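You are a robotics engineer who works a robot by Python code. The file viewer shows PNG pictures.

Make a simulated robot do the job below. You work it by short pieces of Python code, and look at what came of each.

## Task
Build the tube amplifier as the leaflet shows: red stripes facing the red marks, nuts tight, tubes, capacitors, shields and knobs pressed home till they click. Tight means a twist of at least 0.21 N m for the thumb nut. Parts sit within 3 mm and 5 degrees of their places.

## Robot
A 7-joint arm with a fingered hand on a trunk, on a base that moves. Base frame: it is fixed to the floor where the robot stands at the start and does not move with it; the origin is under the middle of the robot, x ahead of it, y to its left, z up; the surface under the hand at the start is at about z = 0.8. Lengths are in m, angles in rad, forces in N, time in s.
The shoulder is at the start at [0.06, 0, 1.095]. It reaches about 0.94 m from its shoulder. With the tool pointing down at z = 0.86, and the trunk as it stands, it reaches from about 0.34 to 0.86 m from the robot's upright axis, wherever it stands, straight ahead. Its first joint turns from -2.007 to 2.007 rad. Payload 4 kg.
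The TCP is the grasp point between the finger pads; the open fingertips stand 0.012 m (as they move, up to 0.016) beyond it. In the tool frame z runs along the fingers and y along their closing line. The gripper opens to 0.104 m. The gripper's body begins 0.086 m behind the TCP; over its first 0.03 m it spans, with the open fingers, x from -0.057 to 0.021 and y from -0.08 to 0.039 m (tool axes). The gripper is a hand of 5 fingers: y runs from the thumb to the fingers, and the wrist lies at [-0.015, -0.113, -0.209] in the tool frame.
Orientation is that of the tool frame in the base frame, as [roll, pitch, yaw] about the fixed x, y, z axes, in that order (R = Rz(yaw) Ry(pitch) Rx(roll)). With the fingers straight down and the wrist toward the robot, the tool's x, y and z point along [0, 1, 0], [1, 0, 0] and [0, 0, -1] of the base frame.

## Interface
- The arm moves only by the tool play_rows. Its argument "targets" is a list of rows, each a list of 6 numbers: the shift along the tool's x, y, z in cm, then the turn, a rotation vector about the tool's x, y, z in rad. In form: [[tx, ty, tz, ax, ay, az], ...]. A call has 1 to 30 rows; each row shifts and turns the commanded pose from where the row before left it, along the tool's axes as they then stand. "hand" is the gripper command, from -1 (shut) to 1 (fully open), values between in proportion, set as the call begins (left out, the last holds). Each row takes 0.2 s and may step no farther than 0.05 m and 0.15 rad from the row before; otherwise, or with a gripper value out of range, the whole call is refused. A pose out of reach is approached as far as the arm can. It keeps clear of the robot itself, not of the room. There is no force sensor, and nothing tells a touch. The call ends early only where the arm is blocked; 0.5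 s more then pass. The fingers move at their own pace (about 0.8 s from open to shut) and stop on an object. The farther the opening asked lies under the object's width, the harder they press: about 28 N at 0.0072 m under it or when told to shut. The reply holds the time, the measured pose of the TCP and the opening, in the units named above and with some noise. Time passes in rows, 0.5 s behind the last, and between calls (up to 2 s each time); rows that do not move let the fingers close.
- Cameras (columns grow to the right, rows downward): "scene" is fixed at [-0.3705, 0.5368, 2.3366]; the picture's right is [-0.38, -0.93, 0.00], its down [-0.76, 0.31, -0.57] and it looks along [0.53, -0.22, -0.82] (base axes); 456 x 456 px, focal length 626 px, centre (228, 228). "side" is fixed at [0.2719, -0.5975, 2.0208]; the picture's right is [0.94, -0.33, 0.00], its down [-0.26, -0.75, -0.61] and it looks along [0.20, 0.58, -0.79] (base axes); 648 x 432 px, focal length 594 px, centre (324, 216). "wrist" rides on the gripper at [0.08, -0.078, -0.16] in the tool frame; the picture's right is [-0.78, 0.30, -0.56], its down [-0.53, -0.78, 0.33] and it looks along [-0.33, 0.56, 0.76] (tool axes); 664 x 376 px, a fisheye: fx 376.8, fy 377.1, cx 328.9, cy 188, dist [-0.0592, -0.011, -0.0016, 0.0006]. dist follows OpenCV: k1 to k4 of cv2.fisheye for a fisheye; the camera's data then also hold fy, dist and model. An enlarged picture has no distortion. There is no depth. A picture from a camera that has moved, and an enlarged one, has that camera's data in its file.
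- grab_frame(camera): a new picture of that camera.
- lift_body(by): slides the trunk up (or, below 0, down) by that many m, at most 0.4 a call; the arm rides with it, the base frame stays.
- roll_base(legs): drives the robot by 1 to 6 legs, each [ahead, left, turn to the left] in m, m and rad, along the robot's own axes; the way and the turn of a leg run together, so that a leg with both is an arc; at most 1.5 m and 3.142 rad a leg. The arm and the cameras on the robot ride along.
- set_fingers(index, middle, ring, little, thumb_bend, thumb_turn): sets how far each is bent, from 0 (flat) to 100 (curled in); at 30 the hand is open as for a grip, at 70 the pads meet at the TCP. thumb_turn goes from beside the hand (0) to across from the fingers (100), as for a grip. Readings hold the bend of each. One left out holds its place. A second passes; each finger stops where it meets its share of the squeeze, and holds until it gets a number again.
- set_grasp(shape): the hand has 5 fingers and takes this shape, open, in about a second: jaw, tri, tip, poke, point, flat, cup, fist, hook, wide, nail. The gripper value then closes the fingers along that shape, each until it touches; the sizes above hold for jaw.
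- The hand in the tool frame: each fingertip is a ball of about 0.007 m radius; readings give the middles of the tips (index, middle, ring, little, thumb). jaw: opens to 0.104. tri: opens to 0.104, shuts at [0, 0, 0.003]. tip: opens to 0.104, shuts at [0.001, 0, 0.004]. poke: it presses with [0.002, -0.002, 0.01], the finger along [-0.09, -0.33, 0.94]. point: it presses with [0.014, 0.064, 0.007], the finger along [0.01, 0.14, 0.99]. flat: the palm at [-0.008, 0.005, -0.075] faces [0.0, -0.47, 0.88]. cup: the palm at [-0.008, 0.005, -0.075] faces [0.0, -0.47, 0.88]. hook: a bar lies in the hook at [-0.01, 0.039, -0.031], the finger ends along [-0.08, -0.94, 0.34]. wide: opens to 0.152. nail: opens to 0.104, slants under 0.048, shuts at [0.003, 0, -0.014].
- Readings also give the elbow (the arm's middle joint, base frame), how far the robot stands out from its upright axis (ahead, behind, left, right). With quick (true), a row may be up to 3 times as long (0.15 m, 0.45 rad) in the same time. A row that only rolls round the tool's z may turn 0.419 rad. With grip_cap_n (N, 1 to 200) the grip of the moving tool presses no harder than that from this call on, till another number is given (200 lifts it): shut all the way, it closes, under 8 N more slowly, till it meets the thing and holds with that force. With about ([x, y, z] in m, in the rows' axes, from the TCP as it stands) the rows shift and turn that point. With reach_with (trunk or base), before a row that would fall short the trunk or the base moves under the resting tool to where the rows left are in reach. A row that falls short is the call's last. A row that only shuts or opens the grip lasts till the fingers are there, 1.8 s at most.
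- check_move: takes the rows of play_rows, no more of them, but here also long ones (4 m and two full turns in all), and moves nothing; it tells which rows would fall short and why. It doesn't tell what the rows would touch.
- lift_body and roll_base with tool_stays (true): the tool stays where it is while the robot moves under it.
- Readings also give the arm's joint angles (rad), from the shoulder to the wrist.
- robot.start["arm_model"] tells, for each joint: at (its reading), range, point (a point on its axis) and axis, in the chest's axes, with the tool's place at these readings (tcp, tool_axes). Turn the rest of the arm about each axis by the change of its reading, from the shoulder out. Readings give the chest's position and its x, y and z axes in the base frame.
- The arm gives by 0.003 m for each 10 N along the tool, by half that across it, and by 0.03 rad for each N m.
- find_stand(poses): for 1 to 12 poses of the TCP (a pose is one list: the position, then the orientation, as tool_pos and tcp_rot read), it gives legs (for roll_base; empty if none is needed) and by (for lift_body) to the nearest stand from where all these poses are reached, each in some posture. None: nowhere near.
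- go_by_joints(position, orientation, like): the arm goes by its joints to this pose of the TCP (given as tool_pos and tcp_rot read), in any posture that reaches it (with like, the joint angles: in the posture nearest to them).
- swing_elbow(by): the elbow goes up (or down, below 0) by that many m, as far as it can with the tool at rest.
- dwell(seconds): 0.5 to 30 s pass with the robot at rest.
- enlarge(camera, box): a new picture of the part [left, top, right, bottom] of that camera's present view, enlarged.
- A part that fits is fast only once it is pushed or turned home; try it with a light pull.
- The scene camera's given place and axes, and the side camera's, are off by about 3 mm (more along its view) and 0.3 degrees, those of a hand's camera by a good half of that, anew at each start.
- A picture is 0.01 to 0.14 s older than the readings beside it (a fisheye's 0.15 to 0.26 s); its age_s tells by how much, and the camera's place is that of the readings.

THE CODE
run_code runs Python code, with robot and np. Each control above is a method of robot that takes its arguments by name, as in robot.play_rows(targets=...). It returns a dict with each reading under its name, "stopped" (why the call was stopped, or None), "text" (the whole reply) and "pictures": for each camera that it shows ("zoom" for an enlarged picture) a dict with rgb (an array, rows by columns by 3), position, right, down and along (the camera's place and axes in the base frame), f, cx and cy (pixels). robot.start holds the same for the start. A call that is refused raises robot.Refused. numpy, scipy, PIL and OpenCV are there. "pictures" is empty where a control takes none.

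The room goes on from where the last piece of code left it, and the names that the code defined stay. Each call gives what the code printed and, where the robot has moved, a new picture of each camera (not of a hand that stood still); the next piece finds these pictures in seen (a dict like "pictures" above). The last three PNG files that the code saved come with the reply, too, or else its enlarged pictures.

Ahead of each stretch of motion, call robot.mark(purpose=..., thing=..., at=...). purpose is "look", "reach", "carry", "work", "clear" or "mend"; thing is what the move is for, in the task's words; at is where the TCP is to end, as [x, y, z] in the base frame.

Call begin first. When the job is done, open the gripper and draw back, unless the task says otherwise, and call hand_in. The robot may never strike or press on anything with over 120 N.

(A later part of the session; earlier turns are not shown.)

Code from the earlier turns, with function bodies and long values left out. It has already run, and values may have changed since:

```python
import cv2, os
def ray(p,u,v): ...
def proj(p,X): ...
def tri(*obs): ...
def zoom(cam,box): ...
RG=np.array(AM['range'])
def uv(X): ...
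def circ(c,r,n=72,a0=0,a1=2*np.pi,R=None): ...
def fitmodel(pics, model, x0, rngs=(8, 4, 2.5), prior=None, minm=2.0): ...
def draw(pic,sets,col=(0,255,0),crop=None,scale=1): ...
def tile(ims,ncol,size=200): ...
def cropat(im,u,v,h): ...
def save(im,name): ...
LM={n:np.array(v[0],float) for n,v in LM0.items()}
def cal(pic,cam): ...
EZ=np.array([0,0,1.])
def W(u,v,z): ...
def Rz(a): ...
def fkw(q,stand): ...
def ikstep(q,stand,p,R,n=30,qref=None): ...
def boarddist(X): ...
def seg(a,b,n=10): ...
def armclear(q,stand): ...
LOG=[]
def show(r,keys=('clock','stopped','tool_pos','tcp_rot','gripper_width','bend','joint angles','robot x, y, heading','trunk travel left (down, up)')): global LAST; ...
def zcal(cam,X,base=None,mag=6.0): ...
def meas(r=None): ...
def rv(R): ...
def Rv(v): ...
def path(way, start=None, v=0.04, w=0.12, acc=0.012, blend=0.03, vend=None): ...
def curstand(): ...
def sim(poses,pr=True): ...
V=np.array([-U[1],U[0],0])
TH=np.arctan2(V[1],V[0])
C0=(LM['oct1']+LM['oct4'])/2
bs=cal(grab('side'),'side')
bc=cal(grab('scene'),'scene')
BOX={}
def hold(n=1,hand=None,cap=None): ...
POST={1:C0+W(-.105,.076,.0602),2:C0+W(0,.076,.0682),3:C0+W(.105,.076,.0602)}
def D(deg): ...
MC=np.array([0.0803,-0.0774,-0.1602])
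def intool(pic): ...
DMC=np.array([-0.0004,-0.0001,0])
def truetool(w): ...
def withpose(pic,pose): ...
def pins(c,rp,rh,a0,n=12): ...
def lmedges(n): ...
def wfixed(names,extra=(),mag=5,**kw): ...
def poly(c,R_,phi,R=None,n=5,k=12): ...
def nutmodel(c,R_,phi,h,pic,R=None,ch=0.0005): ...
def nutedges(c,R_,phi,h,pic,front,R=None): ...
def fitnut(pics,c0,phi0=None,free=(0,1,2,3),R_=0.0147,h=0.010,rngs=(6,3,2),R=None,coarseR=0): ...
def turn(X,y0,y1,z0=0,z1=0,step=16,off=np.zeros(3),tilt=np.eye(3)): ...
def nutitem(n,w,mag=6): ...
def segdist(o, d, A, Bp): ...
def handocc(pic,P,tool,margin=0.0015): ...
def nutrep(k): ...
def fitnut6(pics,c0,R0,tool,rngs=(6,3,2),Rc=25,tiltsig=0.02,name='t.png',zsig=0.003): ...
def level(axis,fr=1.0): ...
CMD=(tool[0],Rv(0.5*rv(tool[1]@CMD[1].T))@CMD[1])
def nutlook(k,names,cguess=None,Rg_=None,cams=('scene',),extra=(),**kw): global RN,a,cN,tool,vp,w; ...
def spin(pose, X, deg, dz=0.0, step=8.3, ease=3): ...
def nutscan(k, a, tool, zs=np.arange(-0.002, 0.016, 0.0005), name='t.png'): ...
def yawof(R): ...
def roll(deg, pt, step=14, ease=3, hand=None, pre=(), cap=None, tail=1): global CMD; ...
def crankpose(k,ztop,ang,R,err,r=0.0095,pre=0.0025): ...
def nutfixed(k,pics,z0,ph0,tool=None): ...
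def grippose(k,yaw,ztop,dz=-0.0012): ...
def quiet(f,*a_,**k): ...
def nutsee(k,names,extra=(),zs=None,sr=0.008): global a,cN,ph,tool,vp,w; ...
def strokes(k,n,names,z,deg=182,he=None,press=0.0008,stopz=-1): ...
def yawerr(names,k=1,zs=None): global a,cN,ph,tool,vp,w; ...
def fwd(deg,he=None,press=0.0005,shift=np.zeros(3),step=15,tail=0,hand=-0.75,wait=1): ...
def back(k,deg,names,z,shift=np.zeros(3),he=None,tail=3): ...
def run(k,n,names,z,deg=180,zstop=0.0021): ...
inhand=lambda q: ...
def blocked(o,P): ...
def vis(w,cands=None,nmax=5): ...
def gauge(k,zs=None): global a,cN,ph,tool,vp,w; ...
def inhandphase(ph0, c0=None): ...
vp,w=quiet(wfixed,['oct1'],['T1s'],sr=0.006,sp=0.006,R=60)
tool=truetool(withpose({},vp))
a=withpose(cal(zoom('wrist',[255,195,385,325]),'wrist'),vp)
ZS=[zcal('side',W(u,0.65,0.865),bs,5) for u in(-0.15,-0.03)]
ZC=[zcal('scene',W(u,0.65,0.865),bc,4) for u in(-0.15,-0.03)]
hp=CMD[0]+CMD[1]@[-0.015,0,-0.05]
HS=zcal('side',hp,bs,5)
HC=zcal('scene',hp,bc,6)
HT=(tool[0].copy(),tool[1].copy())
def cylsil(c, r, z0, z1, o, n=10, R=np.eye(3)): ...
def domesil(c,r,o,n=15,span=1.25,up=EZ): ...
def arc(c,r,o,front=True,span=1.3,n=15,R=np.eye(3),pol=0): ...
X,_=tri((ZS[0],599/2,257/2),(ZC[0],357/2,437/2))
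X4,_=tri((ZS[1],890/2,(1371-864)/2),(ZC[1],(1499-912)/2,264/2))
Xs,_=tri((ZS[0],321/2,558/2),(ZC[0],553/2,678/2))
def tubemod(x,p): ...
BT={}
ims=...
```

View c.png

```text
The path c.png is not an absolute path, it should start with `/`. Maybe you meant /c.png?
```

```python
import os;print(os.getcwd(),sorted(os.listdir('.')))
save(cv2.resize(HS['rgb'],None,fx=2,fy=2,interpolation=cv2.INTER_CUBIC),'c.png');save(cv2.resize(HC['rgb'],None,fx=2,fy=2,interpolation=cv2.INTER_CUBIC),'d.png')
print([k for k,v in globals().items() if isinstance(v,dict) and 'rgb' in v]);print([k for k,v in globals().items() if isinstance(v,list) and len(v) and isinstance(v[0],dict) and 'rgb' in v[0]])
print(LAST['fingertips']);print(robot.start.keys())
seenb=set()
for L in LOG:
    if 'fingertips' in L:
        key=(L.get('shape'),tuple(int(b/3) for b in L['bend']))
        if key not in seenb: seenb.add(key);print(L.get('shape'),L['bend'],(np.array(L['fingertips'])*1000).round(0).astype(int).tolist(),L['gripper_width'])
```

```text
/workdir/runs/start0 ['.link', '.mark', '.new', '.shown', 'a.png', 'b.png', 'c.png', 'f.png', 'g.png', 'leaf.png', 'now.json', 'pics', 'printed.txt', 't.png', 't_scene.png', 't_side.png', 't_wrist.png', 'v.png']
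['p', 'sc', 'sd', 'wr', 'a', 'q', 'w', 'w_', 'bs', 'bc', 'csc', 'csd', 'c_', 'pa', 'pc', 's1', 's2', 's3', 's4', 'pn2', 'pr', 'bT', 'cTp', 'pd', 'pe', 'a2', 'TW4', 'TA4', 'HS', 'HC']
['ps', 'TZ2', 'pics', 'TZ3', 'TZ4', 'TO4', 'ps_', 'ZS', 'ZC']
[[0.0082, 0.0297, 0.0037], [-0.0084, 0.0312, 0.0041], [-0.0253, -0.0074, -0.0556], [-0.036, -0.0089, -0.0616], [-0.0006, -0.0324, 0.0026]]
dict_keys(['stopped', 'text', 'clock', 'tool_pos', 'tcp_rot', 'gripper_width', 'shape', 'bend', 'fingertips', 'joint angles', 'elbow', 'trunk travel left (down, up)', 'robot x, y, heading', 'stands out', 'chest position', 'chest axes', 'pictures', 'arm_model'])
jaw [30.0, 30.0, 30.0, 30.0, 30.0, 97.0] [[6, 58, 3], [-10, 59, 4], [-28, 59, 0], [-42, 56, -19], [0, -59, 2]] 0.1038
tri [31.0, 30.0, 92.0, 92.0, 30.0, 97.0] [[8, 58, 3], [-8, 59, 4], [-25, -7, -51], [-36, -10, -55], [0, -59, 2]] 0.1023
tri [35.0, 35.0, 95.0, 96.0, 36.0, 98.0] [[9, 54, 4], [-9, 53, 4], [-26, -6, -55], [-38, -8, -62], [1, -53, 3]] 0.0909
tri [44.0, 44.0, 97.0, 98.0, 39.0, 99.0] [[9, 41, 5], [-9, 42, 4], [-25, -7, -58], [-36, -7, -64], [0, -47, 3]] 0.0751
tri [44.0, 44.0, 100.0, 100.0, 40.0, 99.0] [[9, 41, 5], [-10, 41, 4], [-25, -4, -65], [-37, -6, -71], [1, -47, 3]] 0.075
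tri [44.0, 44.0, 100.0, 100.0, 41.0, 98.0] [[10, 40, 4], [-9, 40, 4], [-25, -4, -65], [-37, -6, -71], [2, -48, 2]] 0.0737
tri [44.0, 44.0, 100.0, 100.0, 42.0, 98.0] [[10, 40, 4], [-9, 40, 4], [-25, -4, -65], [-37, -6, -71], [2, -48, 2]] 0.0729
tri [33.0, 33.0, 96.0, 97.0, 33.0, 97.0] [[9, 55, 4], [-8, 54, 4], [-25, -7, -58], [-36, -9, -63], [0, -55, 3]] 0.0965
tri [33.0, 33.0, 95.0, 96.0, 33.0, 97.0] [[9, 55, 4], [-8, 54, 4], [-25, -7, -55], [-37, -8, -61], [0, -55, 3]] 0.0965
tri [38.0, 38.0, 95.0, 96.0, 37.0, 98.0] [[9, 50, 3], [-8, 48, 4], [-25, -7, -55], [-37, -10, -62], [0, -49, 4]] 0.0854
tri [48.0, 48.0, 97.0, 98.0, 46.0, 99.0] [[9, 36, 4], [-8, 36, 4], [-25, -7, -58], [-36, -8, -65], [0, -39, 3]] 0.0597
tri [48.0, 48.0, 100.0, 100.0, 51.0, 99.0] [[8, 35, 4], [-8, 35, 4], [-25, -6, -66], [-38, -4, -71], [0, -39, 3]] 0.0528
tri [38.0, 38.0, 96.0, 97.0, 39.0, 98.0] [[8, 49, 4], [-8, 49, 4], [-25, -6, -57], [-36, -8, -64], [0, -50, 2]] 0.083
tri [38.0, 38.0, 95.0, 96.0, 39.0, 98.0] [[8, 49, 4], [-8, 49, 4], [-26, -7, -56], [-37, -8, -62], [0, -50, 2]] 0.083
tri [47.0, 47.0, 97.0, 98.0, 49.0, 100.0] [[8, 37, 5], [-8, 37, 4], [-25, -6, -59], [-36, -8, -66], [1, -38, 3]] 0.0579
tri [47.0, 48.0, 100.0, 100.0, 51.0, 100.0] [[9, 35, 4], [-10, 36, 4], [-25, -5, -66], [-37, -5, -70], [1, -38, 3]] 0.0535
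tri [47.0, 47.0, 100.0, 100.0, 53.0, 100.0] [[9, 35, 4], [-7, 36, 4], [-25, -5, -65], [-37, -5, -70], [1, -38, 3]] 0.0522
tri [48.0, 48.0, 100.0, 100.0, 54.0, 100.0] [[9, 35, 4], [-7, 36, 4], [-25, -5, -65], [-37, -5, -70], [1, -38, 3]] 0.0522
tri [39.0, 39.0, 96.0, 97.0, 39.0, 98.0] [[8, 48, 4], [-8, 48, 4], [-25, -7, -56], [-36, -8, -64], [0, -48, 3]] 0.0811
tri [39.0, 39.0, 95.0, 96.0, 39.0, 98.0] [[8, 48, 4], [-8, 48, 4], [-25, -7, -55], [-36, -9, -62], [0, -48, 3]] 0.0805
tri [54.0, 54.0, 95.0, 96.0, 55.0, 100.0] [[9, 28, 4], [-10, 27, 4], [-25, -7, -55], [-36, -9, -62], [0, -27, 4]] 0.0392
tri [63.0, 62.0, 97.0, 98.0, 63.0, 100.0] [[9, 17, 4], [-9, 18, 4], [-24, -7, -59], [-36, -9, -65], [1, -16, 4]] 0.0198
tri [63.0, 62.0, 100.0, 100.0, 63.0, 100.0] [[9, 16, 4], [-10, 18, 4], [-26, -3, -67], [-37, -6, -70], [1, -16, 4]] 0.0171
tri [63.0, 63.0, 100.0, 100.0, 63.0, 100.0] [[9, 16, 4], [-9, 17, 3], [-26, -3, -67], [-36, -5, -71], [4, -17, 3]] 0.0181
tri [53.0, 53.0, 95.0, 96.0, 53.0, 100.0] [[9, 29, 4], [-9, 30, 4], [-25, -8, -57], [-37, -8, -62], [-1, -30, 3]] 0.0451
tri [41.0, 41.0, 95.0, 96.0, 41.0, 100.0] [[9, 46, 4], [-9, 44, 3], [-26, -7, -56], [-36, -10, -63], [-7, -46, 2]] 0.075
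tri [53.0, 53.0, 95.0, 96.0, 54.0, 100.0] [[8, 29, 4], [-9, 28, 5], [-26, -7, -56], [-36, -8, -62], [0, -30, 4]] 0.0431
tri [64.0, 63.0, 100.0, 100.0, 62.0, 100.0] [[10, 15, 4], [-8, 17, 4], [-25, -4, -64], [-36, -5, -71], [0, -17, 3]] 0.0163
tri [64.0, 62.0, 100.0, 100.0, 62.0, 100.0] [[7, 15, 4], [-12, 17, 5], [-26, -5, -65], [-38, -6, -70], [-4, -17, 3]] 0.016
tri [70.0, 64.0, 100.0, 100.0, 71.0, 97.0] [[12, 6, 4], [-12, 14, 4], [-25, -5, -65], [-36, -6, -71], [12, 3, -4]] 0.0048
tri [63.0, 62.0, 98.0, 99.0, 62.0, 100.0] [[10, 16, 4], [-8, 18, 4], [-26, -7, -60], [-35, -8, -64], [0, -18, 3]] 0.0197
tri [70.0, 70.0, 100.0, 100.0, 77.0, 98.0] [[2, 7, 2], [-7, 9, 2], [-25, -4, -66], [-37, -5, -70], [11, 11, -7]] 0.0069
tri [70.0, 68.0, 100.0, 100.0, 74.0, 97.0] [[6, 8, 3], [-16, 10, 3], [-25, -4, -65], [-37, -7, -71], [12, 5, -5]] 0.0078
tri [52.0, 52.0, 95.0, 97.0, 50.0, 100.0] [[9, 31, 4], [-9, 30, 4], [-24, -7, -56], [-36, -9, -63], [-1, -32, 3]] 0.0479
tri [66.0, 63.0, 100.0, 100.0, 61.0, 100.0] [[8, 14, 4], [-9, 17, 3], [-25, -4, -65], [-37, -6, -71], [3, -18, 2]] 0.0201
at 344 s; pictures: c.png, d.png
```

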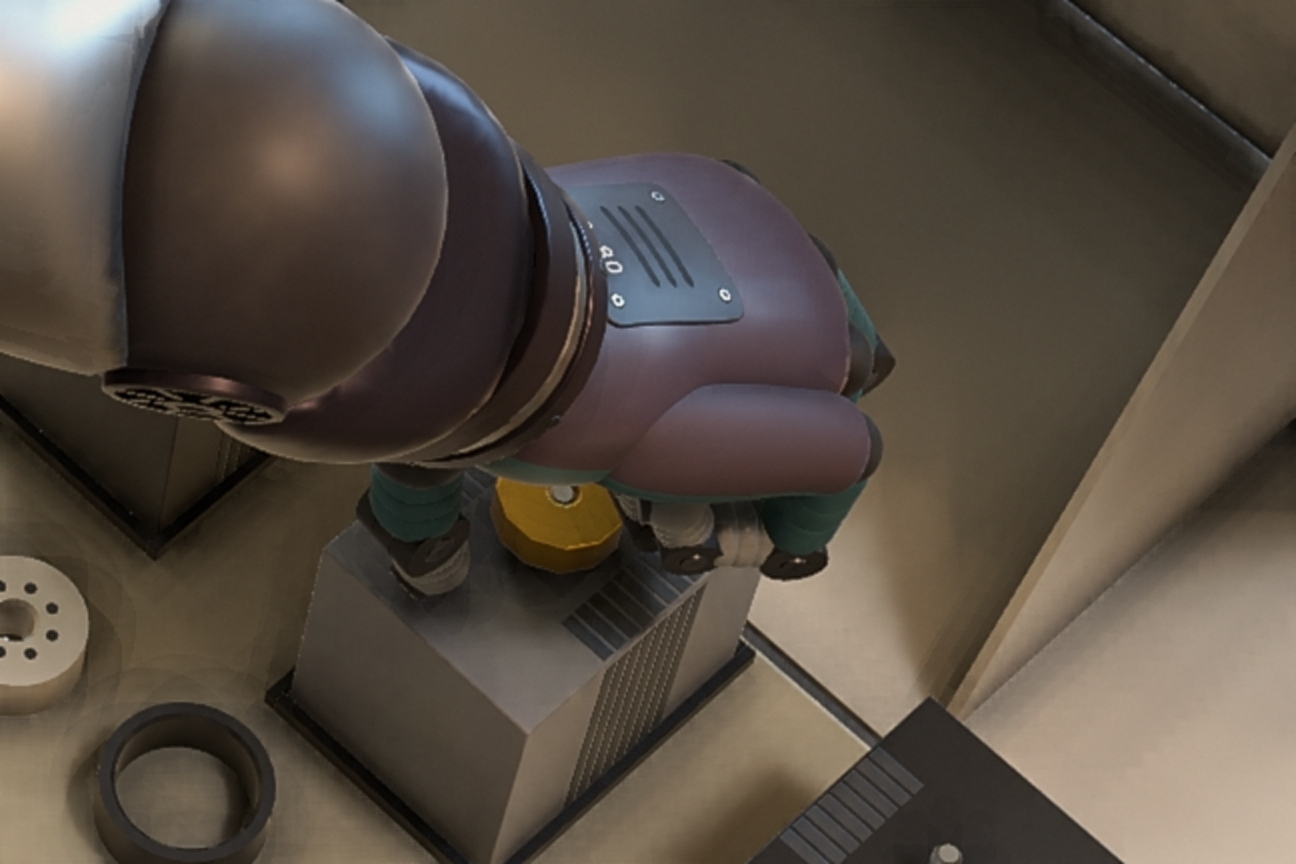

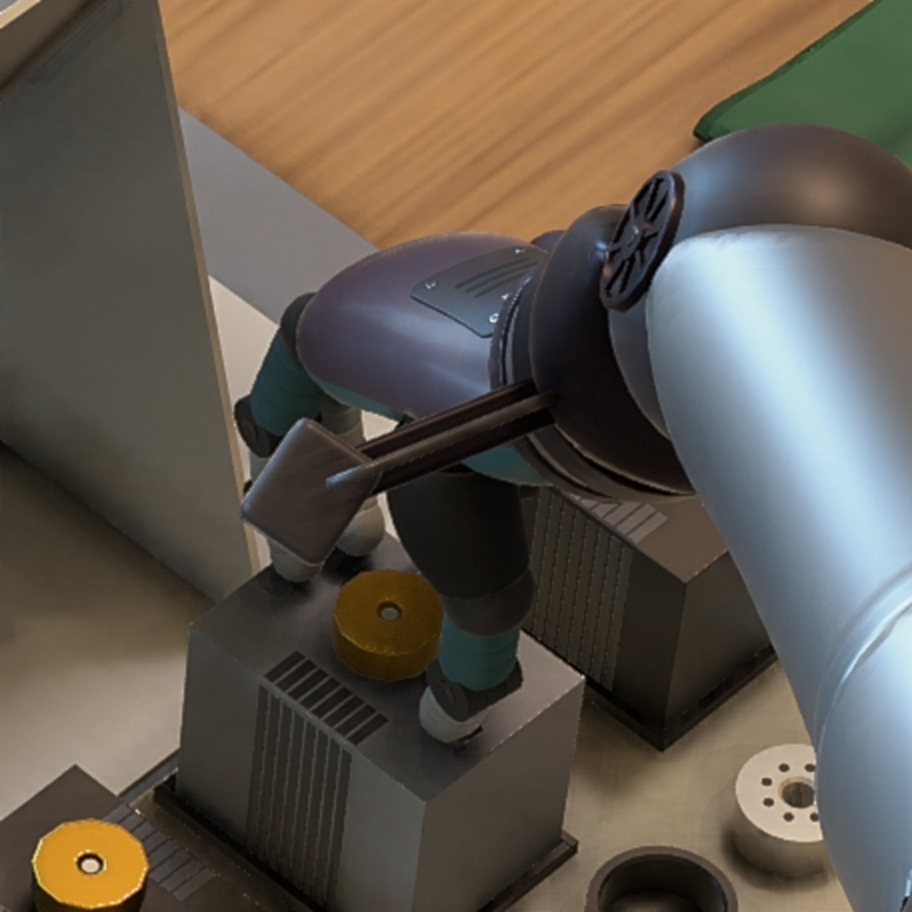

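```python
def toolray(p,u,v,T=HT):
    o,d=ray(p,u,v);return T[1].T@(o-T[0]),T[1].T@d
def onx(p,u,v,x,T=HT):
    o,d=toolray(p,u,v,T);return ((o+d*(x-o[0])/d[0])*1000).round(1)
print('dir side',toolray(HS,400,281)[1].round(2),'scene',toolray(HC,125,212)[1].round(2))
for nm,(u,v) in dict(lPIP=(800,562),lDIP=(690,560),lMCP=(868,452),ltip=(680,520)).items(): print(nm,[onx(HS,u/2,v/2,x) for x in(-0.044,-0.048,-0.052)])
for nm,(u,v) in dict(iPIP=(250,425),iMCP=(300,320),itip=(297,560),tIP=(440,700),tMCP=(485,600)).items(): print(nm,[onx(HC,u/2,v/2,x) for x in(0.0,0.008,0.016)])
hw=cal(zoom('wrist',[290,100,470,280]),'wrist');hw2=cal(zoom('wrist',[270,190,456,376]),'wrist');save(np.hstack([(255*(p['rgb']/255.)**0.6).astype(np.uint8) for p in(hw,hw2)]),'a.png')
```

```text
dir side [0.35 0.4  0.85] scene [-0.37  0.57  0.73]
lPIP [array([-44. ,  21.9, -28.1]), array([-48. ,  17.3, -37.9]), array([-52. ,  12.7, -47.6])]
lDIP [array([-44. ,  -8.4, -50.9]), array([-48. , -12.7, -60.4]), array([-52. , -17. , -69.9])]
lMCP [array([-44. ,  29.6, -65.9]), array([-48. ,  25. , -75.3]), array([-52. ,  20.3, -84.6])]
ltip [array([-44. , -14.5, -70.9]), array([-48. , -18.8, -80.2]), array([-52. , -23. , -89.6])]
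iPIP [array([ 0. , 68.5, -2. ]), array([  8. ,  56.2, -17.7]), array([ 16. ,  44. , -33.3])]
iMCP [array([  0. ,  50.4, -56.5]), array([  8. ,  38.3, -71.6]), array([ 16. ,  26.3, -86.7])]
itip [array([ 0. , 41.7, 21.7]), array([ 8. , 29.8,  5.8]), array([ 16. ,  17.8, -10.2])]
tIP [array([ -0. , -26.5,   4.9]), array([  8. , -37.7, -10.9]), array([ 16. , -48.9, -26.7])]
tMCP [array([ -0. , -39.8, -45.1]), array([  8. , -50.8, -60.3]), array([ 16. , -61.9, -75.5])]
at 344 s; pictures: a.png
```

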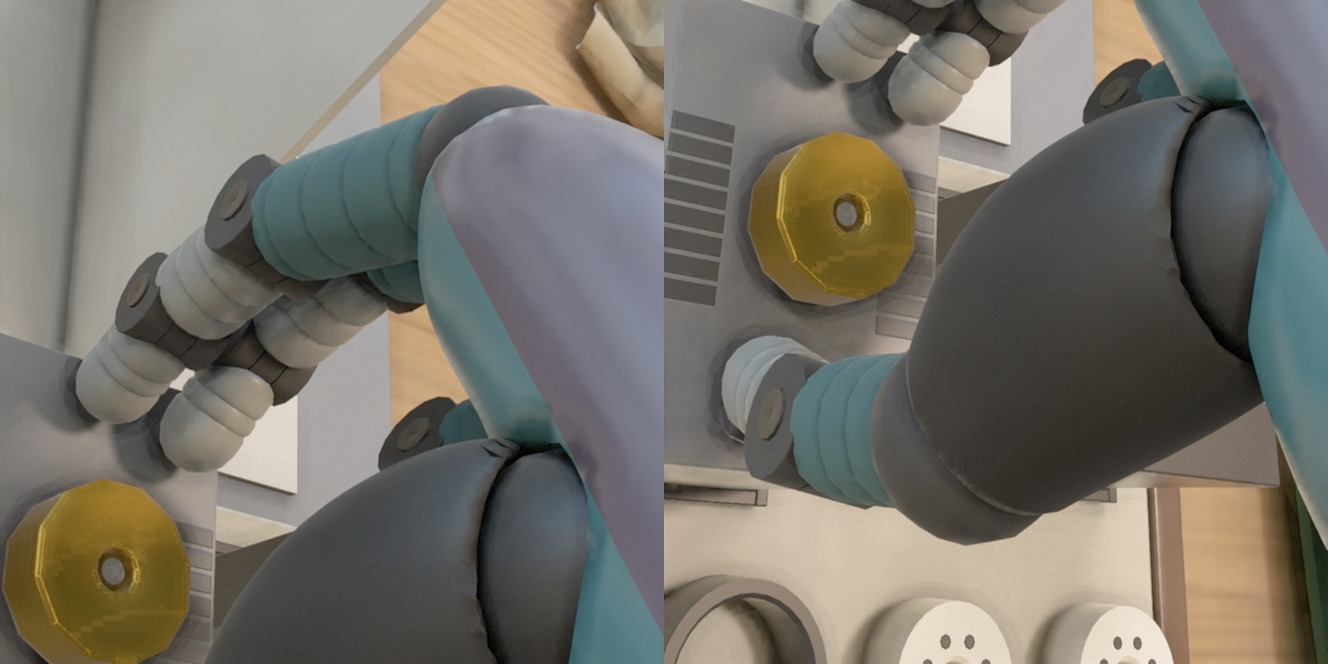

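```python
T0=(np.zeros(3),np.eye(3));h1=intool(hw);h2=intool(hw2)
for nm,p,(u,v),xs in[('iPIP',h1,(233,200),(.015,.017,.019)),('iDIP',h1,(139,289),(.015,.017,.019)),('iMCP',h1,(485,150),(.008,.011,.014)),('ringPIP',h1,(413,432),(-.016,-.018,-.020,-.022)),('tIP',h2,(770-664,413),(.007,.009,.011)),('tMCP',h2,(955-664,460),(0,.003,.006)),('tCMC',h2,(1250-664,225),(-.006,-.003,0))]:
    print(nm,[onx(p,u,v,x,T0) for x in xs])
# two-view
def tri2(a_,b_):
    A=np.zeros((3,3));b=np.zeros(3)
    for o,d in(a_,b_): M=np.eye(3)-np.outer(d,d);A+=M;b+=M@o
    return (np.linalg.solve(A,b)*1000).round(1)
print(MC,DMC)
print('ring PIP ray',toolray(h1,413,432,T0))
```

```text
iPIP [array([ 15. ,  50.2, -26.2]), array([ 17. ,  46.4, -30.2]), array([ 19. ,  42.6, -34.3])]
iDIP [array([15. , 42.3, -4.5]), array([17. , 38.7, -9.2]), array([ 19. ,  35.1, -13.9])]
iMCP [array([  8.,  38., -73.]), array([ 11. ,  33.3, -76.6]), array([ 14. ,  28.6, -80.2])]
ringPIP [array([-16. ,  21.1, -41.5]), array([-18. ,  23.1, -39. ]), array([-20. ,  25.2, -36.6]), array([-22. ,  27.2, -34.1])]
tIP [array([  7. , -38.7, -11.3]), array([  9. , -39.8, -15.3]), array([ 11. , -40.8, -19.3])]
tMCP [array([  0. , -43.3, -47.2]), array([  3. , -44.6, -51.4]), array([  6. , -45.8, -55.6])]
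tCMC [array([ -6. , -15.9, -81.2]), array([ -3. , -18. , -83.9]), array([  0. , -20.1, -86.7])]
[ 0.0803 -0.0774 -0.1602] [-0.0004 -0.0001  0.    ]
ring PIP ray (array([ 0.0818, -0.078 , -0.1616]), array([-0.5318,  0.5391,  0.6531]))
at 344 s; pictures: none, as the robot has not moved
```

```python
def twolink(A,B,l1,l2,side):
    d=B-A;L=np.linalg.norm(d);L=min(L,l1+l2-1e-6);e=d/np.linalg.norm(d);a=(l1*l1-l2*l2+L*L)/(2*L);h=np.sqrt(max(l1*l1-a*a,0));n=np.array([0,e[2],-e[1]]);n/=np.linalg.norm(n)
    return A+a*e+side*h*n
def handcaps(op):
    # op: opening in m (tri shape); capsules (A,B,r,name) in the tool frame
    y=op/2+0.007;C=[];A=lambda *x:np.array(x,float)
    for x,xm,nm in((.009,.011,'index'),(-.009,-.008,'middle')):
        tip=A(x,y,.004);M=A(xm,.033,-.0766);pip=twolink(M,tip,.0487,.038,1);dip=(pip+tip)/2+A(0,.0015,.001)
        C+=[(tip,dip,.0078,nm),(dip,pip,.009,nm),(pip,M,.0105,nm)]
    C+=[(A(-.027,.031,-.079),A(-.027,.024,-.037),.010,'ring'),(A(-.027,.024,-.037),A(-.026,-.001,-.039),.009,'ring'),(A(-.026,-.001,-.039),A(-.025,-.007,-.056),.008,'ring')]
    C+=[(A(-.047,.025,-.080),A(-.042,.016,-.042),.010,'little'),(A(-.042,.016,-.042),A(-.038,-.005,-.047),.0085,'little'),(A(-.038,-.005,-.047),A(-.036,-.009,-.062),.008,'little')]
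    d=y-.031;tip=A(0,-y,.003);ip=A(0,-.040-.85*d,-.015);mcp=A(0,-.043-.4*d,-.047)
    C+=[(tip,ip,.0085,'thumb'),(ip,mcp,.0105,'thumb'),(mcp+A(0,.003,-.006),A(-.003,-.018,-.088),.015,'thenar')]
    for x in(.006,-.012,-.028,-.044): C.append((A(x,.024,-.087),A(-.015+(x+.018)*.75,-.040,-.125),.015,'palm'))
    C+=[(A(-.015,-.055,-.15),A(-.015,-.113,-.209),.042,'wrist'),(A(.085,-.085,-.17),A(.085,-.085,-.17),.027,'cam'),(A(.085,-.085,-.175),A(0,-.075,-.17),.008,'cam')]
    return C
def drawcaps(p,T,C,sc=2):
    im=cv2.resize(p['rgb'],None,fx=sc,fy=sc,interpolation=cv2.INTER_CUBIC)
    for A,B,r,nm in C:
        for t in(0,.5,1):
            X=T[0]+T[1]@(A+t*(B-A));u,v=proj(p,X)*sc;cv2.circle(im,(int(u),int(v)),int(sc*r*p['f']/((X-p['position'])@p['along'])),(0,255,0),1,cv2.LINE_AA)
    return im
C=handcaps(0.0473);save(drawcaps(HS,HT,C),'c.png');save(drawcaps(HC,HT,C),'d.png')
```

```text
at 344 s; pictures: c.png, d.png
```

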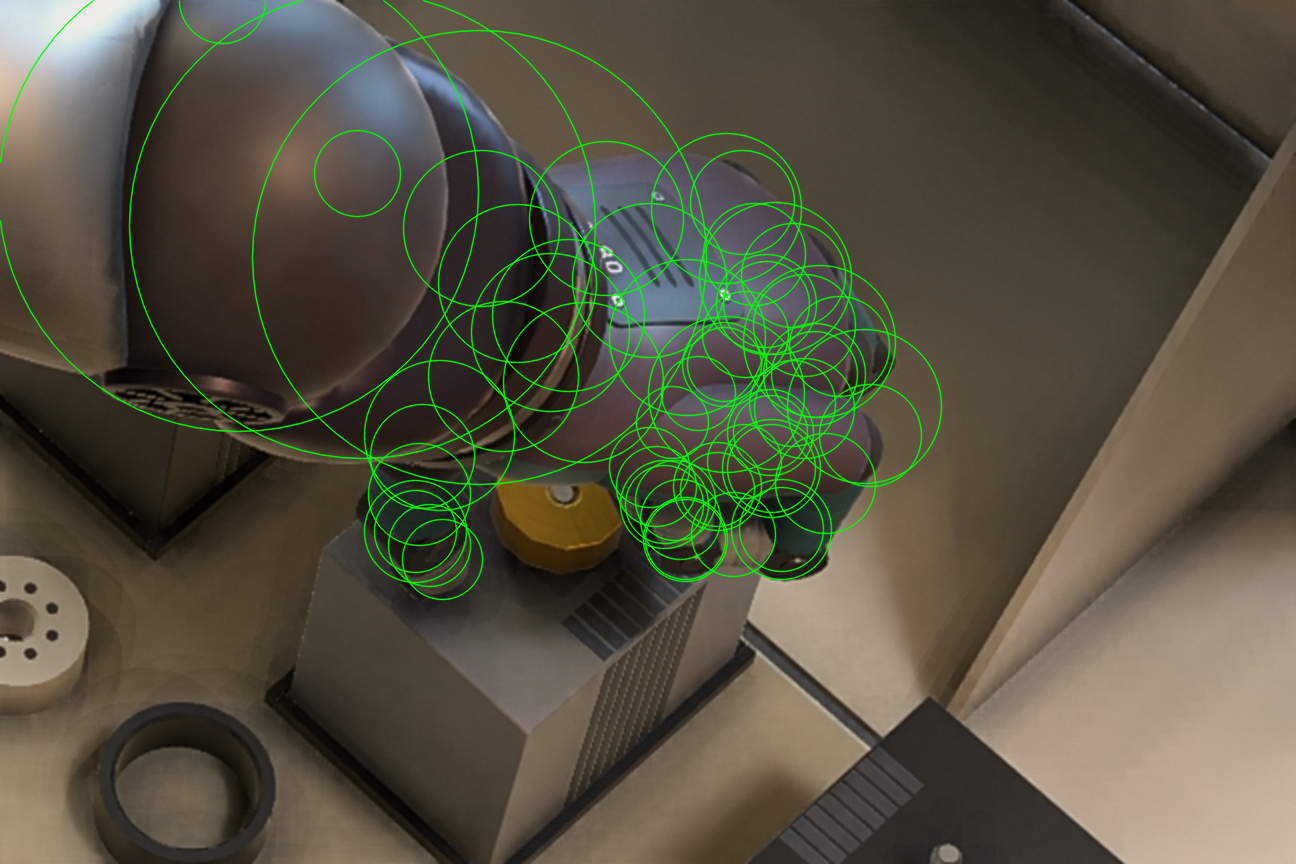

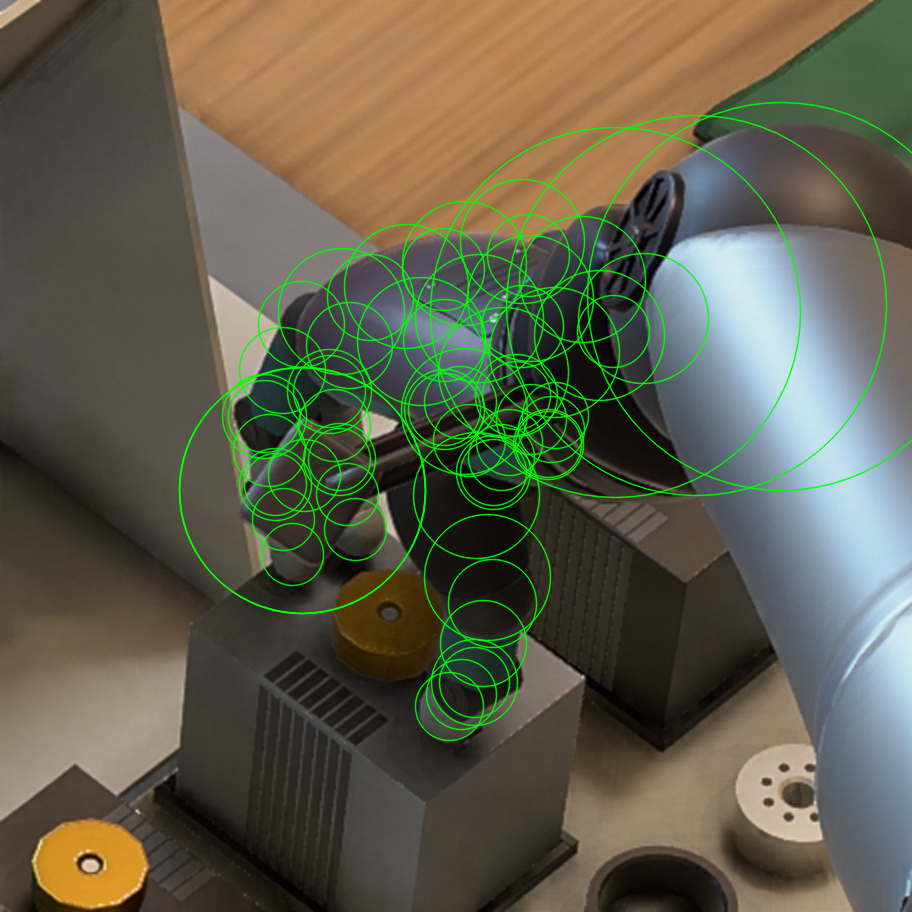

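```python
_hc=handcaps
def handcaps(op):
    C=[c for c in _hc(op) if c[3] not in('wrist','cam')];A=lambda *x:np.array(x,float)
    return C+[(A(-.015,-.070,-.165),A(-.015,-.113,-.209),.042,'wrist'),(A(-.015,-.04,-.13),A(-.015,-.06,-.15),.026,'wrist'),(A(.085,-.085,-.17),A(.085,-.085,-.17),.021,'cam'),(A(.085,-.085,-.175),A(0,-.075,-.17),.008,'cam')]
def handpts(op):
    P=[];Rr=[];N=[]
    for A,B,r,nm in handcaps(op):
        n=max(1,int(np.ceil(np.linalg.norm(B-A)/0.004)))
        for t in np.linspace(0,1,n+1): P.append(A+t*(B-A));Rr.append(r);N.append(nm)
    return np.array(P),np.array(Rr),np.array(N)
# upright round things: name -> (centre xy + top z, radius, rounded top radius)
CYL={}
for i in range(4): CYL['big%d'%(i+1)]=(W(-0.180+0.075*i,0.6603,0.912),.0152,.015);CYL['bh%d'%(i+1)]=(W(-0.180+0.075*i,0.6603,0.826),.0203,0)
for i in range(3): CYL['small%d'%(i+1)]=(W(-0.180+0.06*i,0.5653,0.865),.0102,.008);CYL['sh%d'%(i+1)]=(W(-0.180+0.06*i,0.5653,0.821),.015,0)
for n in('shield1','shield2','shield3','capL','capR','knobL','knobR'): CYL[n]=(LM[n].copy(),.0152,0)
for k in(1,2,3): CYL['nutp%d'%k]=(POST[k]+[0,0,.0014],.014,0)
def scenedist(P,skip=()):
    out={}
    for n,(c,r,rr) in CYL.items():
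        if n in skip: continue
        dx=np.hypot(P[:,0]-c[0],P[:,1]-c[1])-(r-rr);dz=P[:,2]-(c[2]-rr);out[n]=np.hypot(np.maximum(dx,0),np.maximum(dz,0))+np.minimum(np.maximum(dx,dz),0)-rr
    for n in('T1s','TPs','T2s','chassis'):
        if n in skip: continue
        c,ang,dm=(C0-[0,0,.014]+0.012*V,TH,(.215,.345,0)) if n=='chassis' else (LM[n],BOX[n][0],BOX[n][1])
        L=(P-c)@Rz(ang);q=np.stack([np.abs(L[:,0])-dm[0]/2,np.abs(L[:,1])-dm[1]/2,L[:,2]],1);out[n]=np.linalg.norm(np.maximum(q,0),axis=1)+np.minimum(q.max(1),0)
    out['board']=boarddist(P)
    if 'mat' not in skip: out['mat']=P[:,2]-0.810
    return out
def clear(pose,op,skip=(),top=1):
    P,Rr,N=op if isinstance(op,tuple) else handpts(op);d=scenedist(P@pose[1].T+pose[0],skip);L=[]
    for n,v in d.items(): i=(v-Rr).argmin();L.append((round(float((v-Rr)[i])*1000,1),n,str(N[i])))
    L.sort();return L[:top]
print(uv(LM['nut3']),uv(LM['capL']))
def Dt(yaw,pitch=0,lean=0): return D(yaw)@Rv([np.radians(pitch),0,0])@Rv([0,np.radians(lean),0])
HP=handpts(0.040);res=[]
for yaw in range(-180,180,5):
    for pitch in(-20,-10,0,10,20):
        for lean in(-20,-15,-10,-5,0,5,10,15,20):
            R=Dt(yaw,pitch,lean);p=LM['nut3']-[0,0,.0058]-R@np.array([0,.001,.004])
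            res.append((min(clear((p+[0,0,h],R),HP,('mat',))[0] for h in(0,.03,.06)),yaw,pitch,lean))
res.sort(key=lambda x:-x[0][0])
for x in res[:12]: print(x)
print('upright');[print(x) for x in [x for x in res if x[2]==0 and x[3]==0][:8]]
print('small tilt');[print(x) for x in [x for x in res if abs(x[2])<=10 and abs(x[3])<=10][:12]];
```

```text
[0.0039 0.7044 0.8245] [-0.0183  0.7576  0.8696]
((8.2, 'bh3', 'thumb'), -70, 20, -20)
((7.8, 'big3', 'little'), -75, -10, -20)
((7.5, 'big3', 'little'), -80, -10, -20)
((7.4, 'big3', 'little'), -90, -10, -20)
((7.3, 'big3', 'little'), -85, -10, -20)
((7.3, 'big4', 'little'), -85, 0, -20)
((7.2, 'big4', 'little'), -75, 0, -20)
((7.0, 'big4', 'little'), -80, 0, -20)
((6.8, 'bh3', 'thumb'), -70, 0, -20)
((6.6, 'bh3', 'thumb'), -70, -10, -20)
((6.6, 'big4', 'little'), -70, 10, -20)
((6.5, 'capL', 'thenar'), -90, 0, -20)
upright
((-3.7, 'capL', 'ring'), 65, 0, 0)
((-4.0, 'capL', 'index'), -10, 0, 0)
((-4.0, 'capL', 'ring'), 70, 0, 0)
((-4.1, 'big3', 'little'), -105, 0, 0)
((-4.3, 'big4', 'ring'), -100, 0, 0)
((-4.8, 'big4', 'ring'), -95, 0, 0)
((-4.8, 'big4', 'thenar'), 60, 0, 0)
((-5.2, 'big3', 'little'), -110, 0, 0)
small tilt
((3.6, 'bh4', 'middle'), -105, 0, -10)
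((3.1, 'bh3', 'thumb'), -15, 10, 10)
((2.9, 'bh3', 'thumb'), -15, 10, 5)
((2.2, 'big3', 'little'), -70, -10, -10)
((2.2, 'big4', 'little'), -60, 10, -10)
((1.9, 'capL', 'index'), -10, 0, 10)
((1.9, 'big4', 'thenar'), 75, -10, 0)
((1.6, 'big4', 'little'), -100, 0, -10)
((1.5, 'bh3', 'thumb'), -55, 10, -10)
((1.5, 'bh3', 'thumb'), -20, 10, 10)
((1.5, 'capL', 'index'), -10, 10, 10)
((1.1, 'big4', 'thenar'), 80, -10, -5)
at 344 s; pictures: none, as the robot has not moved
```

```python
def capspts(C):
    P=[];Rr=[];N=[]
    for A,B,r,nm in C:
        n=max(1,int(np.ceil(np.linalg.norm(B-A)/0.004)))
        for t in np.linspace(0,1,n+1): P.append(A+t*(B-A));Rr.append(r);N.append(nm)
    return np.array(P),np.array(Rr),np.array(N)
def jawcaps(op):
    A=lambda *x:np.array(x,float);y=op/2+.007;C=[c for c in handcaps(op) if c[3] not in('ring','little')]
    for tip,M,l1,l2,nm in((A(-.028,y,0),A(-.027,.031,-.079),.046,.037,'ring'),(A(-.043,y,-.015),A(-.047,.025,-.080),.039,.033,'little')):
        pip=twolink(M,tip,l1,l2,1);dip=(pip+tip)/2;C+=[(tip,dip,.0075,nm),(dip,pip,.0085,nm),(pip,M,.010,nm)]
    return C
for nm,HP in(('tri',handpts(0.037)),('jaw',capspts(jawcaps(0.037)))):
    for lean in(0,-8,8,-12,12,-15,15):
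        res=[]
        for yaw in range(-180,180,3):
            for pitch in(-3,0,3):
              for dy in(-.002,0,.002):
                R=Dt(yaw,pitch,lean);p=LM['nut3']-[0,0,.0042]-R@np.array([0,dy,.004])
                res.append((min(clear((p+[0,0,h],R),HP,('mat',))[0] for h in(0,.03,.06)),yaw,pitch,dy))
        res.sort(key=lambda x:-x[0][0]);print(nm,lean,res[0],[x for x in res if abs(x[1]-res[0][1])>25][0])
```

```text
tri 0 ((-1.4, 'big4', 'thenar'), 69, -3, 0.002) ((-1.9, 'big3', 'thenar'), -15, 3, -0.002)
tri -8 ((3.0, 'big3', 'little'), -102, -3, -0.002) ((1.2, 'big3', 'thenar'), -54, 3, -0.002)
tri 8 ((4.4, 'big3', 'thenar'), -15, 3, -0.002) ((-3.4, 'capL', 'middle'), 60, -3, 0.002)
tri -12 ((5.3, 'big3', 'little'), -99, -3, 0) ((4.3, 'bh3', 'thumb'), -57, 3, -0.002)
tri 12 ((4.8, 'big4', 'little'), -15, 3, -0.002) ((-6.2, 'big4', 'ring'), -96, -3, 0)
tri -15 ((7.2, 'big3', 'little'), -93, -3, 0.002) ((5.4, 'bh3', 'thumb'), -60, 3, -0.002)
tri 15 ((1.6, 'big4', 'thenar'), -18, 3, -0.002) ((-6.7, 'big3', 'thenar'), -96, -3, 0)
jaw 0 ((-1.9, 'big3', 'thenar'), -15, 3, -0.002) ((-3.2, 'big3', 'thenar'), -57, 3, -0.002)
jaw -8 ((2.8, 'big3', 'thenar'), -57, 3, -0.002) ((-3.5, 'big4', 'middle'), -120, -3, 0.002)
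jaw 8 ((4.4, 'big3', 'thenar'), -15, 3, -0.002) ((-6.8, 'big3', 'palm'), -111, -3, 0.002)
jaw -12 ((4.3, 'bh3', 'thumb'), -57, 3, -0.002) ((-4.4, 'big4', 'ring'), -117, -3, 0.002)
jaw 12 ((5.0, 'big4', 'thenar'), -15, 3, -0.002) ((-8.0, 'big4', 'ring'), -108, -3, 0.002)
jaw -15 ((4.5, 'bh3', 'thumb'), -57, 3, -0.002) ((-4.7, 'capL', 'thenar'), -114, -3, 0.002)
jaw 15 ((2.1, 'big4', 'thenar'), -21, 3, -0.002) ((-6.3, 'capL', 'index'), 6, 3, 0.002)
at 344 s; pictures: none, as the robot has not moved
```

```python
def pathclear(ps,op,skip=(),start=None):
    HP=op if isinstance(op,tuple) else handpts(op);prev=start or CMD;L=[]
    for i,(p,R) in enumerate(ps):
        for t in(.33,.67,1):
            pose=(prev[0]+t*(p-prev[0]),prev[1]@Rv(t*rv(prev[1].T@R)));L.append((*clear(pose,HP,skip)[0],i))
        prev=(p,R)
    L.sort();out=[];seen_=set()
    for x in L:
        if x[1] not in seen_: seen_.add(x[1]);out.append(x)
    return out[:4]
R3=Dt(-96,-2,-14);G3=LM['nut3']-[0,0,.0043]-R3@np.array([0,.001,.004])
print('tips z',[(G3+R3@np.array(t))[2].round(4) for t in((.009,.018,.004),(-.009,.018,.004),(0,-.018,.003))],clear((G3,R3),0.037,('mat',),5))
dV=0.095
wayA=[(CMD[0]+[0,0,0.04],CMD[1]),(W(0.16,0.57,0.985),Dt(-50,0,-4)),(W(-0.035,0.70-dV,0.965),R3)]
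psA=path(wayA,v=0.036,w=0.10,acc=0.008,blend=0.06);sim(psA);print(pathclear(psA,0.045,('nutp2','TPs')))
E=(psA[-1][0]+dV*V,R3);print(pathclear([E],0.04,start=psA[-1]))
wayB=[(G3+W(-0.004,0.002,0.085),R3),(G3+[0,0,0.05],R3),(G3,R3)]
psB=path(wayB,start=E,v=0.03,acc=0.008);print(pathclear(psB,0.037,('mat',),start=E))
s0=curstand();s1=(s0[0]+dV*V[0],s0[1]+dV*V[1],s0[2],s0[3]);q=sim(psA,False)[-1,2:]
Rp=Dt(95,-2,-14)
wayC=[(G3+W(-0.004,0.002,0.085),R3),(W(-0.01,0.66,0.97),R3),(W(0.2,0.55,1.0),Dt(-10,-2,-14)),(POST[3]+[0,0,0.06],Rp),(POST[3]+[0,0,0.02],Rp)]
psC=path(wayC,start=psB[-1],v=0.036,w=0.11,acc=0.008,blend=0.05);print(pathclear(psC,0.022,('mat','nutp3'),start=psB[-1]))
psD=path([(POST[3],D(100)),(POST[3],D(10)),(POST[3],D(-78))],start=psC[-1])
for nm,ps in(('B',psB),('C',psC),('D',psD)):
    Q=[];Er=[];Cl=[]
    for p,R in ps: q,e=ikstep(q,s1,p,R,12);Q.append(q);Er.append(e);Cl.append(armclear(q,s1))
    Q=np.array(Q);print(nm,'err %.1f clr %.3f minJ6 %.2f maxdq %.2f margin %.2f'%(max(Er)*1000,min(Cl),np.abs(Q[:,5]).min(),np.abs(np.diff(Q,axis=0)).max(),np.minimum(Q-RG[:,0],RG[:,1]-Q).min()),q.round(2))
```

```text
tips z [np.float64(0.8186), np.float64(0.823), np.float64(0.8205)] [(5.3, 'big4', 'little'), (7.4, 'big3', 'little'), (8.8, 'bh4', 'middle'), (9.2, 'capL', 'thenar'), (18.9, 'bh3', 'thumb')]
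sim max err 22.9 min board clear 0.038 q end [-0.79  1.22 -1.29  0.6   0.49  2.01  1.6 ] limit margin [0.8  0.8  1.07 0.56 2.02 0.   1.41]
[(35.3, 'nutp1', 'index', 6), (51.0, 'T1s', 'thumb', 4), (52.4, 'T2s', 'middle', 0), (61.8, 'big3', 'index', 18)]
[(45.3, 'big3', 'index', 0)]
[(5.3, 'big4', 'little', 8), (7.4, 'big3', 'little', 6)]
[(5.7, 'big4', 'little', 0), (7.1, 'big3', 'little', 1), (20.8, 'T2s', 'index', 39), (39.8, 'nutp2', 'index', 31)]
B err 14.4 clr 0.002 minJ6 1.75 maxdq 0.06 margin 0.00 [-0.83  1.36 -1.19  0.86  0.52  1.75  1.63]
C err 220.6 clr 0.003 minJ6 0.47 maxdq 0.37 margin 0.00 [-1.95 -0.31 -2.56  1.26  0.26  1.53 -2.37]
D err 271.2 clr 0.031 minJ6 0.38 maxdq 0.37 margin 0.00 [-1.95 -0.31 -2.24  1.75 -1.21  1.05  1.69]
at 344 s; pictures: none, as the robot has not moved
```

```python
for yaw,pitch,lean,dy in[(-56,2,-14,-.001),(-60,2,-14,-.001),(-65,2,-14,-.001),(-71,0,-14,0),(-78,0,-14,0),(-85,-2,-14,0),(-11,2,9,-.001),(-15,2,9,-.001),(-15,3,10,-.002),(-19,2,9,-.001)]:
    R=Dt(yaw,pitch,lean);G=LM['nut3']-[0,0,.0043]-R@np.array([0,dy,.004])
    print(yaw,pitch,lean,pathclear([(G+[0,0,.09],R)][:0]+[(G+[0,0,h],R) for h in np.arange(0.01,0.11,0.01)],0.037,('mat',),start=(G,R)),clear((G,R),0.037,('mat',),4),'closed',clear((G,R),0.021,('mat',),1))
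```

```text
-56 2 -14 [(3.6, 'big3', 'thumb', 0)] [(3.1, 'bh3', 'thumb'), (3.6, 'big3', 'thumb'), (6.2, 'big4', 'little'), (17.8, 'capL', 'index')] closed [(6.2, 'big4', 'little')]
-60 2 -14 [(4.4, 'big4', 'little', 0), (5.6, 'big3', 'thumb', 3)] [(4.4, 'big4', 'little'), (4.5, 'bh3', 'thumb'), (5.6, 'big3', 'thumb'), (20.8, 'capL', 'index')] closed [(4.4, 'big4', 'little')]
-65 2 -14 [(2.5, 'big4', 'little', 0), (8.4, 'big3', 'thumb', 4)] [(2.5, 'big4', 'little'), (6.3, 'bh3', 'thumb'), (8.4, 'big3', 'thumb'), (21.2, 'bh4', 'middle')] closed [(2.5, 'big4', 'little')]
-71 0 -14 [(1.7, 'big4', 'little', 0), (11.3, 'big3', 'thumb', 4)] [(1.7, 'big4', 'little'), (8.1, 'bh3', 'thumb'), (11.3, 'big3', 'thumb'), (18.3, 'bh4', 'middle')] closed [(1.7, 'big4', 'little')]
-78 0 -14 [(1.2, 'big4', 'little', 0), (15.6, 'big3', 'thumb', 5)] [(1.2, 'big4', 'little'), (11.2, 'bh3', 'thumb'), (14.3, 'big3', 'little'), (15.2, 'bh4', 'middle')] closed [(1.2, 'big4', 'little')]
-85 -2 -14 [(2.6, 'big4', 'little', 0), (25.2, 'big3', 'thumb', 9)] [(2.4, 'big4', 'little'), (10.9, 'big3', 'little'), (12.4, 'bh4', 'middle'), (14.2, 'bh3', 'thumb')] closed [(2.4, 'big4', 'little')]
-11 2 9 [(1.8, 'capL', 'index', 0), (6.4, 'big3', 'thumb', 4)] [(1.8, 'capL', 'index'), (5.5, 'bh3', 'thumb'), (6.4, 'big3', 'thumb'), (6.5, 'big4', 'little')] closed [(2.7, 'capL', 'index')]
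-15 2 9 [(3.4, 'big4', 'little', 0), (4.4, 'big3', 'thumb', 2)] [(3.4, 'big4', 'little'), (4.1, 'bh3', 'thumb'), (4.3, 'big3', 'thenar'), (5.0, 'capL', 'index')] closed [(3.4, 'big4', 'little')]
-15 3 10 [(5.2, 'big4', 'little', 0), (5.2, 'capL', 'index', 2), (5.4, 'big3', 'thumb', 3)] [(5.1, 'bh3', 'thumb'), (5.2, 'big4', 'little'), (5.2, 'capL', 'index'), (5.4, 'big3', 'thumb')] closed [(5.2, 'big4', 'little')]
-19 2 9 [(0.4, 'big4', 'little', 0), (2.4, 'big3', 'thumb', 2)] [(0.4, 'big4', 'little'), (1.9, 'big3', 'thenar'), (2.8, 'bh3', 'thumb'), (7.7, 'capL', 'index')] closed [(0.4, 'big4', 'little')]
at 344 s; pictures: none, as the robot has not moved
```

```python
HP=handpts(0.036);res=[]
for yaw in range(-66,-46,2):
    for pitch in(0,1.5,3):
        for lean in(-13,-14,-15):
            for dy in(-.002,-.001,0):
                R=Dt(yaw,pitch,lean);G=LM['nut3']-[0,0,.0040]-R@np.array([0,dy,.004]);tz=[(G+R@np.array(t))[2] for t in((.009,.018,.004),(-.009,.018,.004),(0,-.018,.003))]
                c=clear((G,R),HP,('mat',),3);res.append((min(x[0]+(1.5 if x[2]=='thumb' else 0) for x in c),yaw,pitch,lean,dy,c,np.round(tz,4).tolist()))
res.sort(key=lambda x:-x[0])
for x in res[:6]+[x for x in res if x[2]==0][:3]: print(x)
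def simlist(items,stand,q=None):
    q=np.array(LAST['joint angles']) if q is None else q
    for nm,ps in items:
        Q=[q];Er=[];Cl=[]
        for p,R in ps: q,e=ikstep(q,stand,p,R,12);Q.append(q);Er.append(e);Cl.append(armclear2(q,stand))
        Q=np.array(Q);print(nm,'rows %d err %.1f armclr %.3f minJ6 %.2f maxdq %.2f margin %.2f'%(len(ps),max(Er)*1000,min(Cl),np.abs(Q[:,5]).min(),np.abs(np.diff(Q,axis=0)).max(),np.minimum(Q-RG[:,0],RG[:,1]-Q).min()),q.round(2))
    return q
def armclear2(q,stand):
    p,R,pts,axs=fkw(q,stand);return boarddist(seg(pts[3],pts[5],20)).min()-.048
R3=Dt(-56,1.5,-14);G3=LM['nut3']-[0,0,.004]-R3@np.array([0,-.001,.004])
wayA=[(CMD[0]+[0,0,0.04],CMD[1]),(W(0.16,0.58,0.98),Dt(-40,0,-6)),(W(-0.01,0.715-dV,0.95),R3)]
psA=path(wayA,v=0.036,w=0.10,acc=0.008,blend=0.06);q=simlist([('A',psA)],s0);print(pathclear(psA,0.045,('nutp2','TPs')))
E=(psA[-1][0]+dV*V,R3);print(pathclear([E],0.04,start=psA[-1]))
H3=G3-R3[:,2]*0.02+[0,0,0.03]
psB=path([(H3,R3),(G3,R3)],start=E,v=0.03,acc=0.008);print(pathclear(psB,0.036,('mat',),start=E))
Rp=Dt(95,1.5,-14)
wayC=[(H3,R3),(W(-0.005,0.71,0.95),R3),(W(0.2,0.57,1.0),Dt(0,1.5,-14)),(POST[3]+[0,0,0.06],Rp),(POST[3]+[0,0,0.02],Rp)]
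psC=path(wayC,start=psB[-1],v=0.036,w=0.11,acc=0.008,blend=0.04);print(pathclear(psC,0.022,('mat','nutp3'),start=psB[-1]))
psD=path([(POST[3],D(100)),(POST[3],D(10)),(POST[3],D(-78))],start=psC[-1]);print(pathclear(psD,0.022,('mat','nutp3','T2s'),start=psC[-1]))
simlist([('B',psB),('C',psC),('D',psD)],s1,q);
```

```text
(6.7, -58, 3, -15, -0.002, [(5.2, 'bh3', 'thumb'), (6.0, 'big3', 'thumb'), (6.7, 'big4', 'little')], [0.8171, 0.8218, 0.8223])
(6.3, -58, 1.5, -15, -0.002, [(4.9, 'bh3', 'thumb'), (5.6, 'big3', 'thumb'), (6.3, 'big4', 'little')], [0.8176, 0.8223, 0.8219])
(6.1, -56, 3, -15, -0.002, [(4.6, 'bh3', 'thumb'), (5.0, 'big3', 'thumb'), (7.7, 'big4', 'little')], [0.8171, 0.8218, 0.8223])
(6.0, -58, 0, -15, -0.002, [(4.6, 'bh3', 'thumb'), (5.3, 'big3', 'thumb'), (6.0, 'big4', 'little')], [0.8182, 0.8228, 0.8215])
(6.0, -56, 3, -14, -0.002, [(4.5, 'bh3', 'thumb'), (4.8, 'big3', 'thumb'), (6.8, 'big4', 'little')], [0.8173, 0.8216, 0.8223])
(5.9, -58, 3, -15, -0.001, [(4.4, 'bh3', 'thumb'), (5.3, 'big3', 'thumb'), (6.5, 'big4', 'little')], [0.8172, 0.8218, 0.8224])
(6.0, -58, 0, -15, -0.002, [(4.6, 'bh3', 'thumb'), (5.3, 'big3', 'thumb'), (6.0, 'big4', 'little')], [0.8182, 0.8228, 0.8215])
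(5.4, -58, 0, -15, -0.001, [(3.9, 'bh3', 'thumb'), (4.7, 'big3', 'thumb'), (5.8, 'big4', 'little')], [0.8182, 0.8228, 0.8215])
(5.4, -56, 0, -15, -0.002, [(3.9, 'bh3', 'thumb'), (4.3, 'big3', 'thumb'), (6.9, 'big4', 'little')], [0.8182, 0.8228, 0.8215])
A rows 15 err 0.1 armclr 0.180 minJ6 0.56 maxdq 0.24 margin 0.59 [-1.05  1.13 -1.35  1.09  0.44  1.42  0.94]
[(32.2, 'nutp1', 'index', 6), (33.6, 'big4', 'index', 12), (51.3, 'T1s', 'thumb', 4), (52.4, 'T2s', 'middle', 0)]
[(27.9, 'big3', 'thumb', 0), (35.4, 'board', 'palm', 0)]
[(3.5, 'bh3', 'thumb', 7), (3.9, 'big3', 'thumb', 7), (35.8, 'board', 'palm', 0)]
[(6.3, 'big4', 'little', 0), (10.4, 'big3', 'thumb', 2), (19.7, 'T2s', 'index', 32), (20.4, 'board', 'palm', 7)]
[(38.3, 'board', 'cam', 30), (38.4, 'TPs', 'index', 6)]
B rows 8 err 0.0 armclr 0.132 minJ6 1.18 maxdq 0.05 margin 0.59 [-1.08  1.28 -1.26  1.27  0.53  1.18  0.99]
C rows 33 err 210.3 armclr 0.132 minJ6 0.51 maxdq 0.30 margin 0.00 [-1.95 -0.31 -2.55  1.28  0.22  1.49 -2.37]
D rows 31 err 271.0 armclr 0.185 minJ6 0.38 maxdq 0.37 margin 0.00 [-1.95 -0.31 -2.24  1.75 -1.21  1.05  1.69]
at 344 s; pictures: none, as the robot has not moved
```

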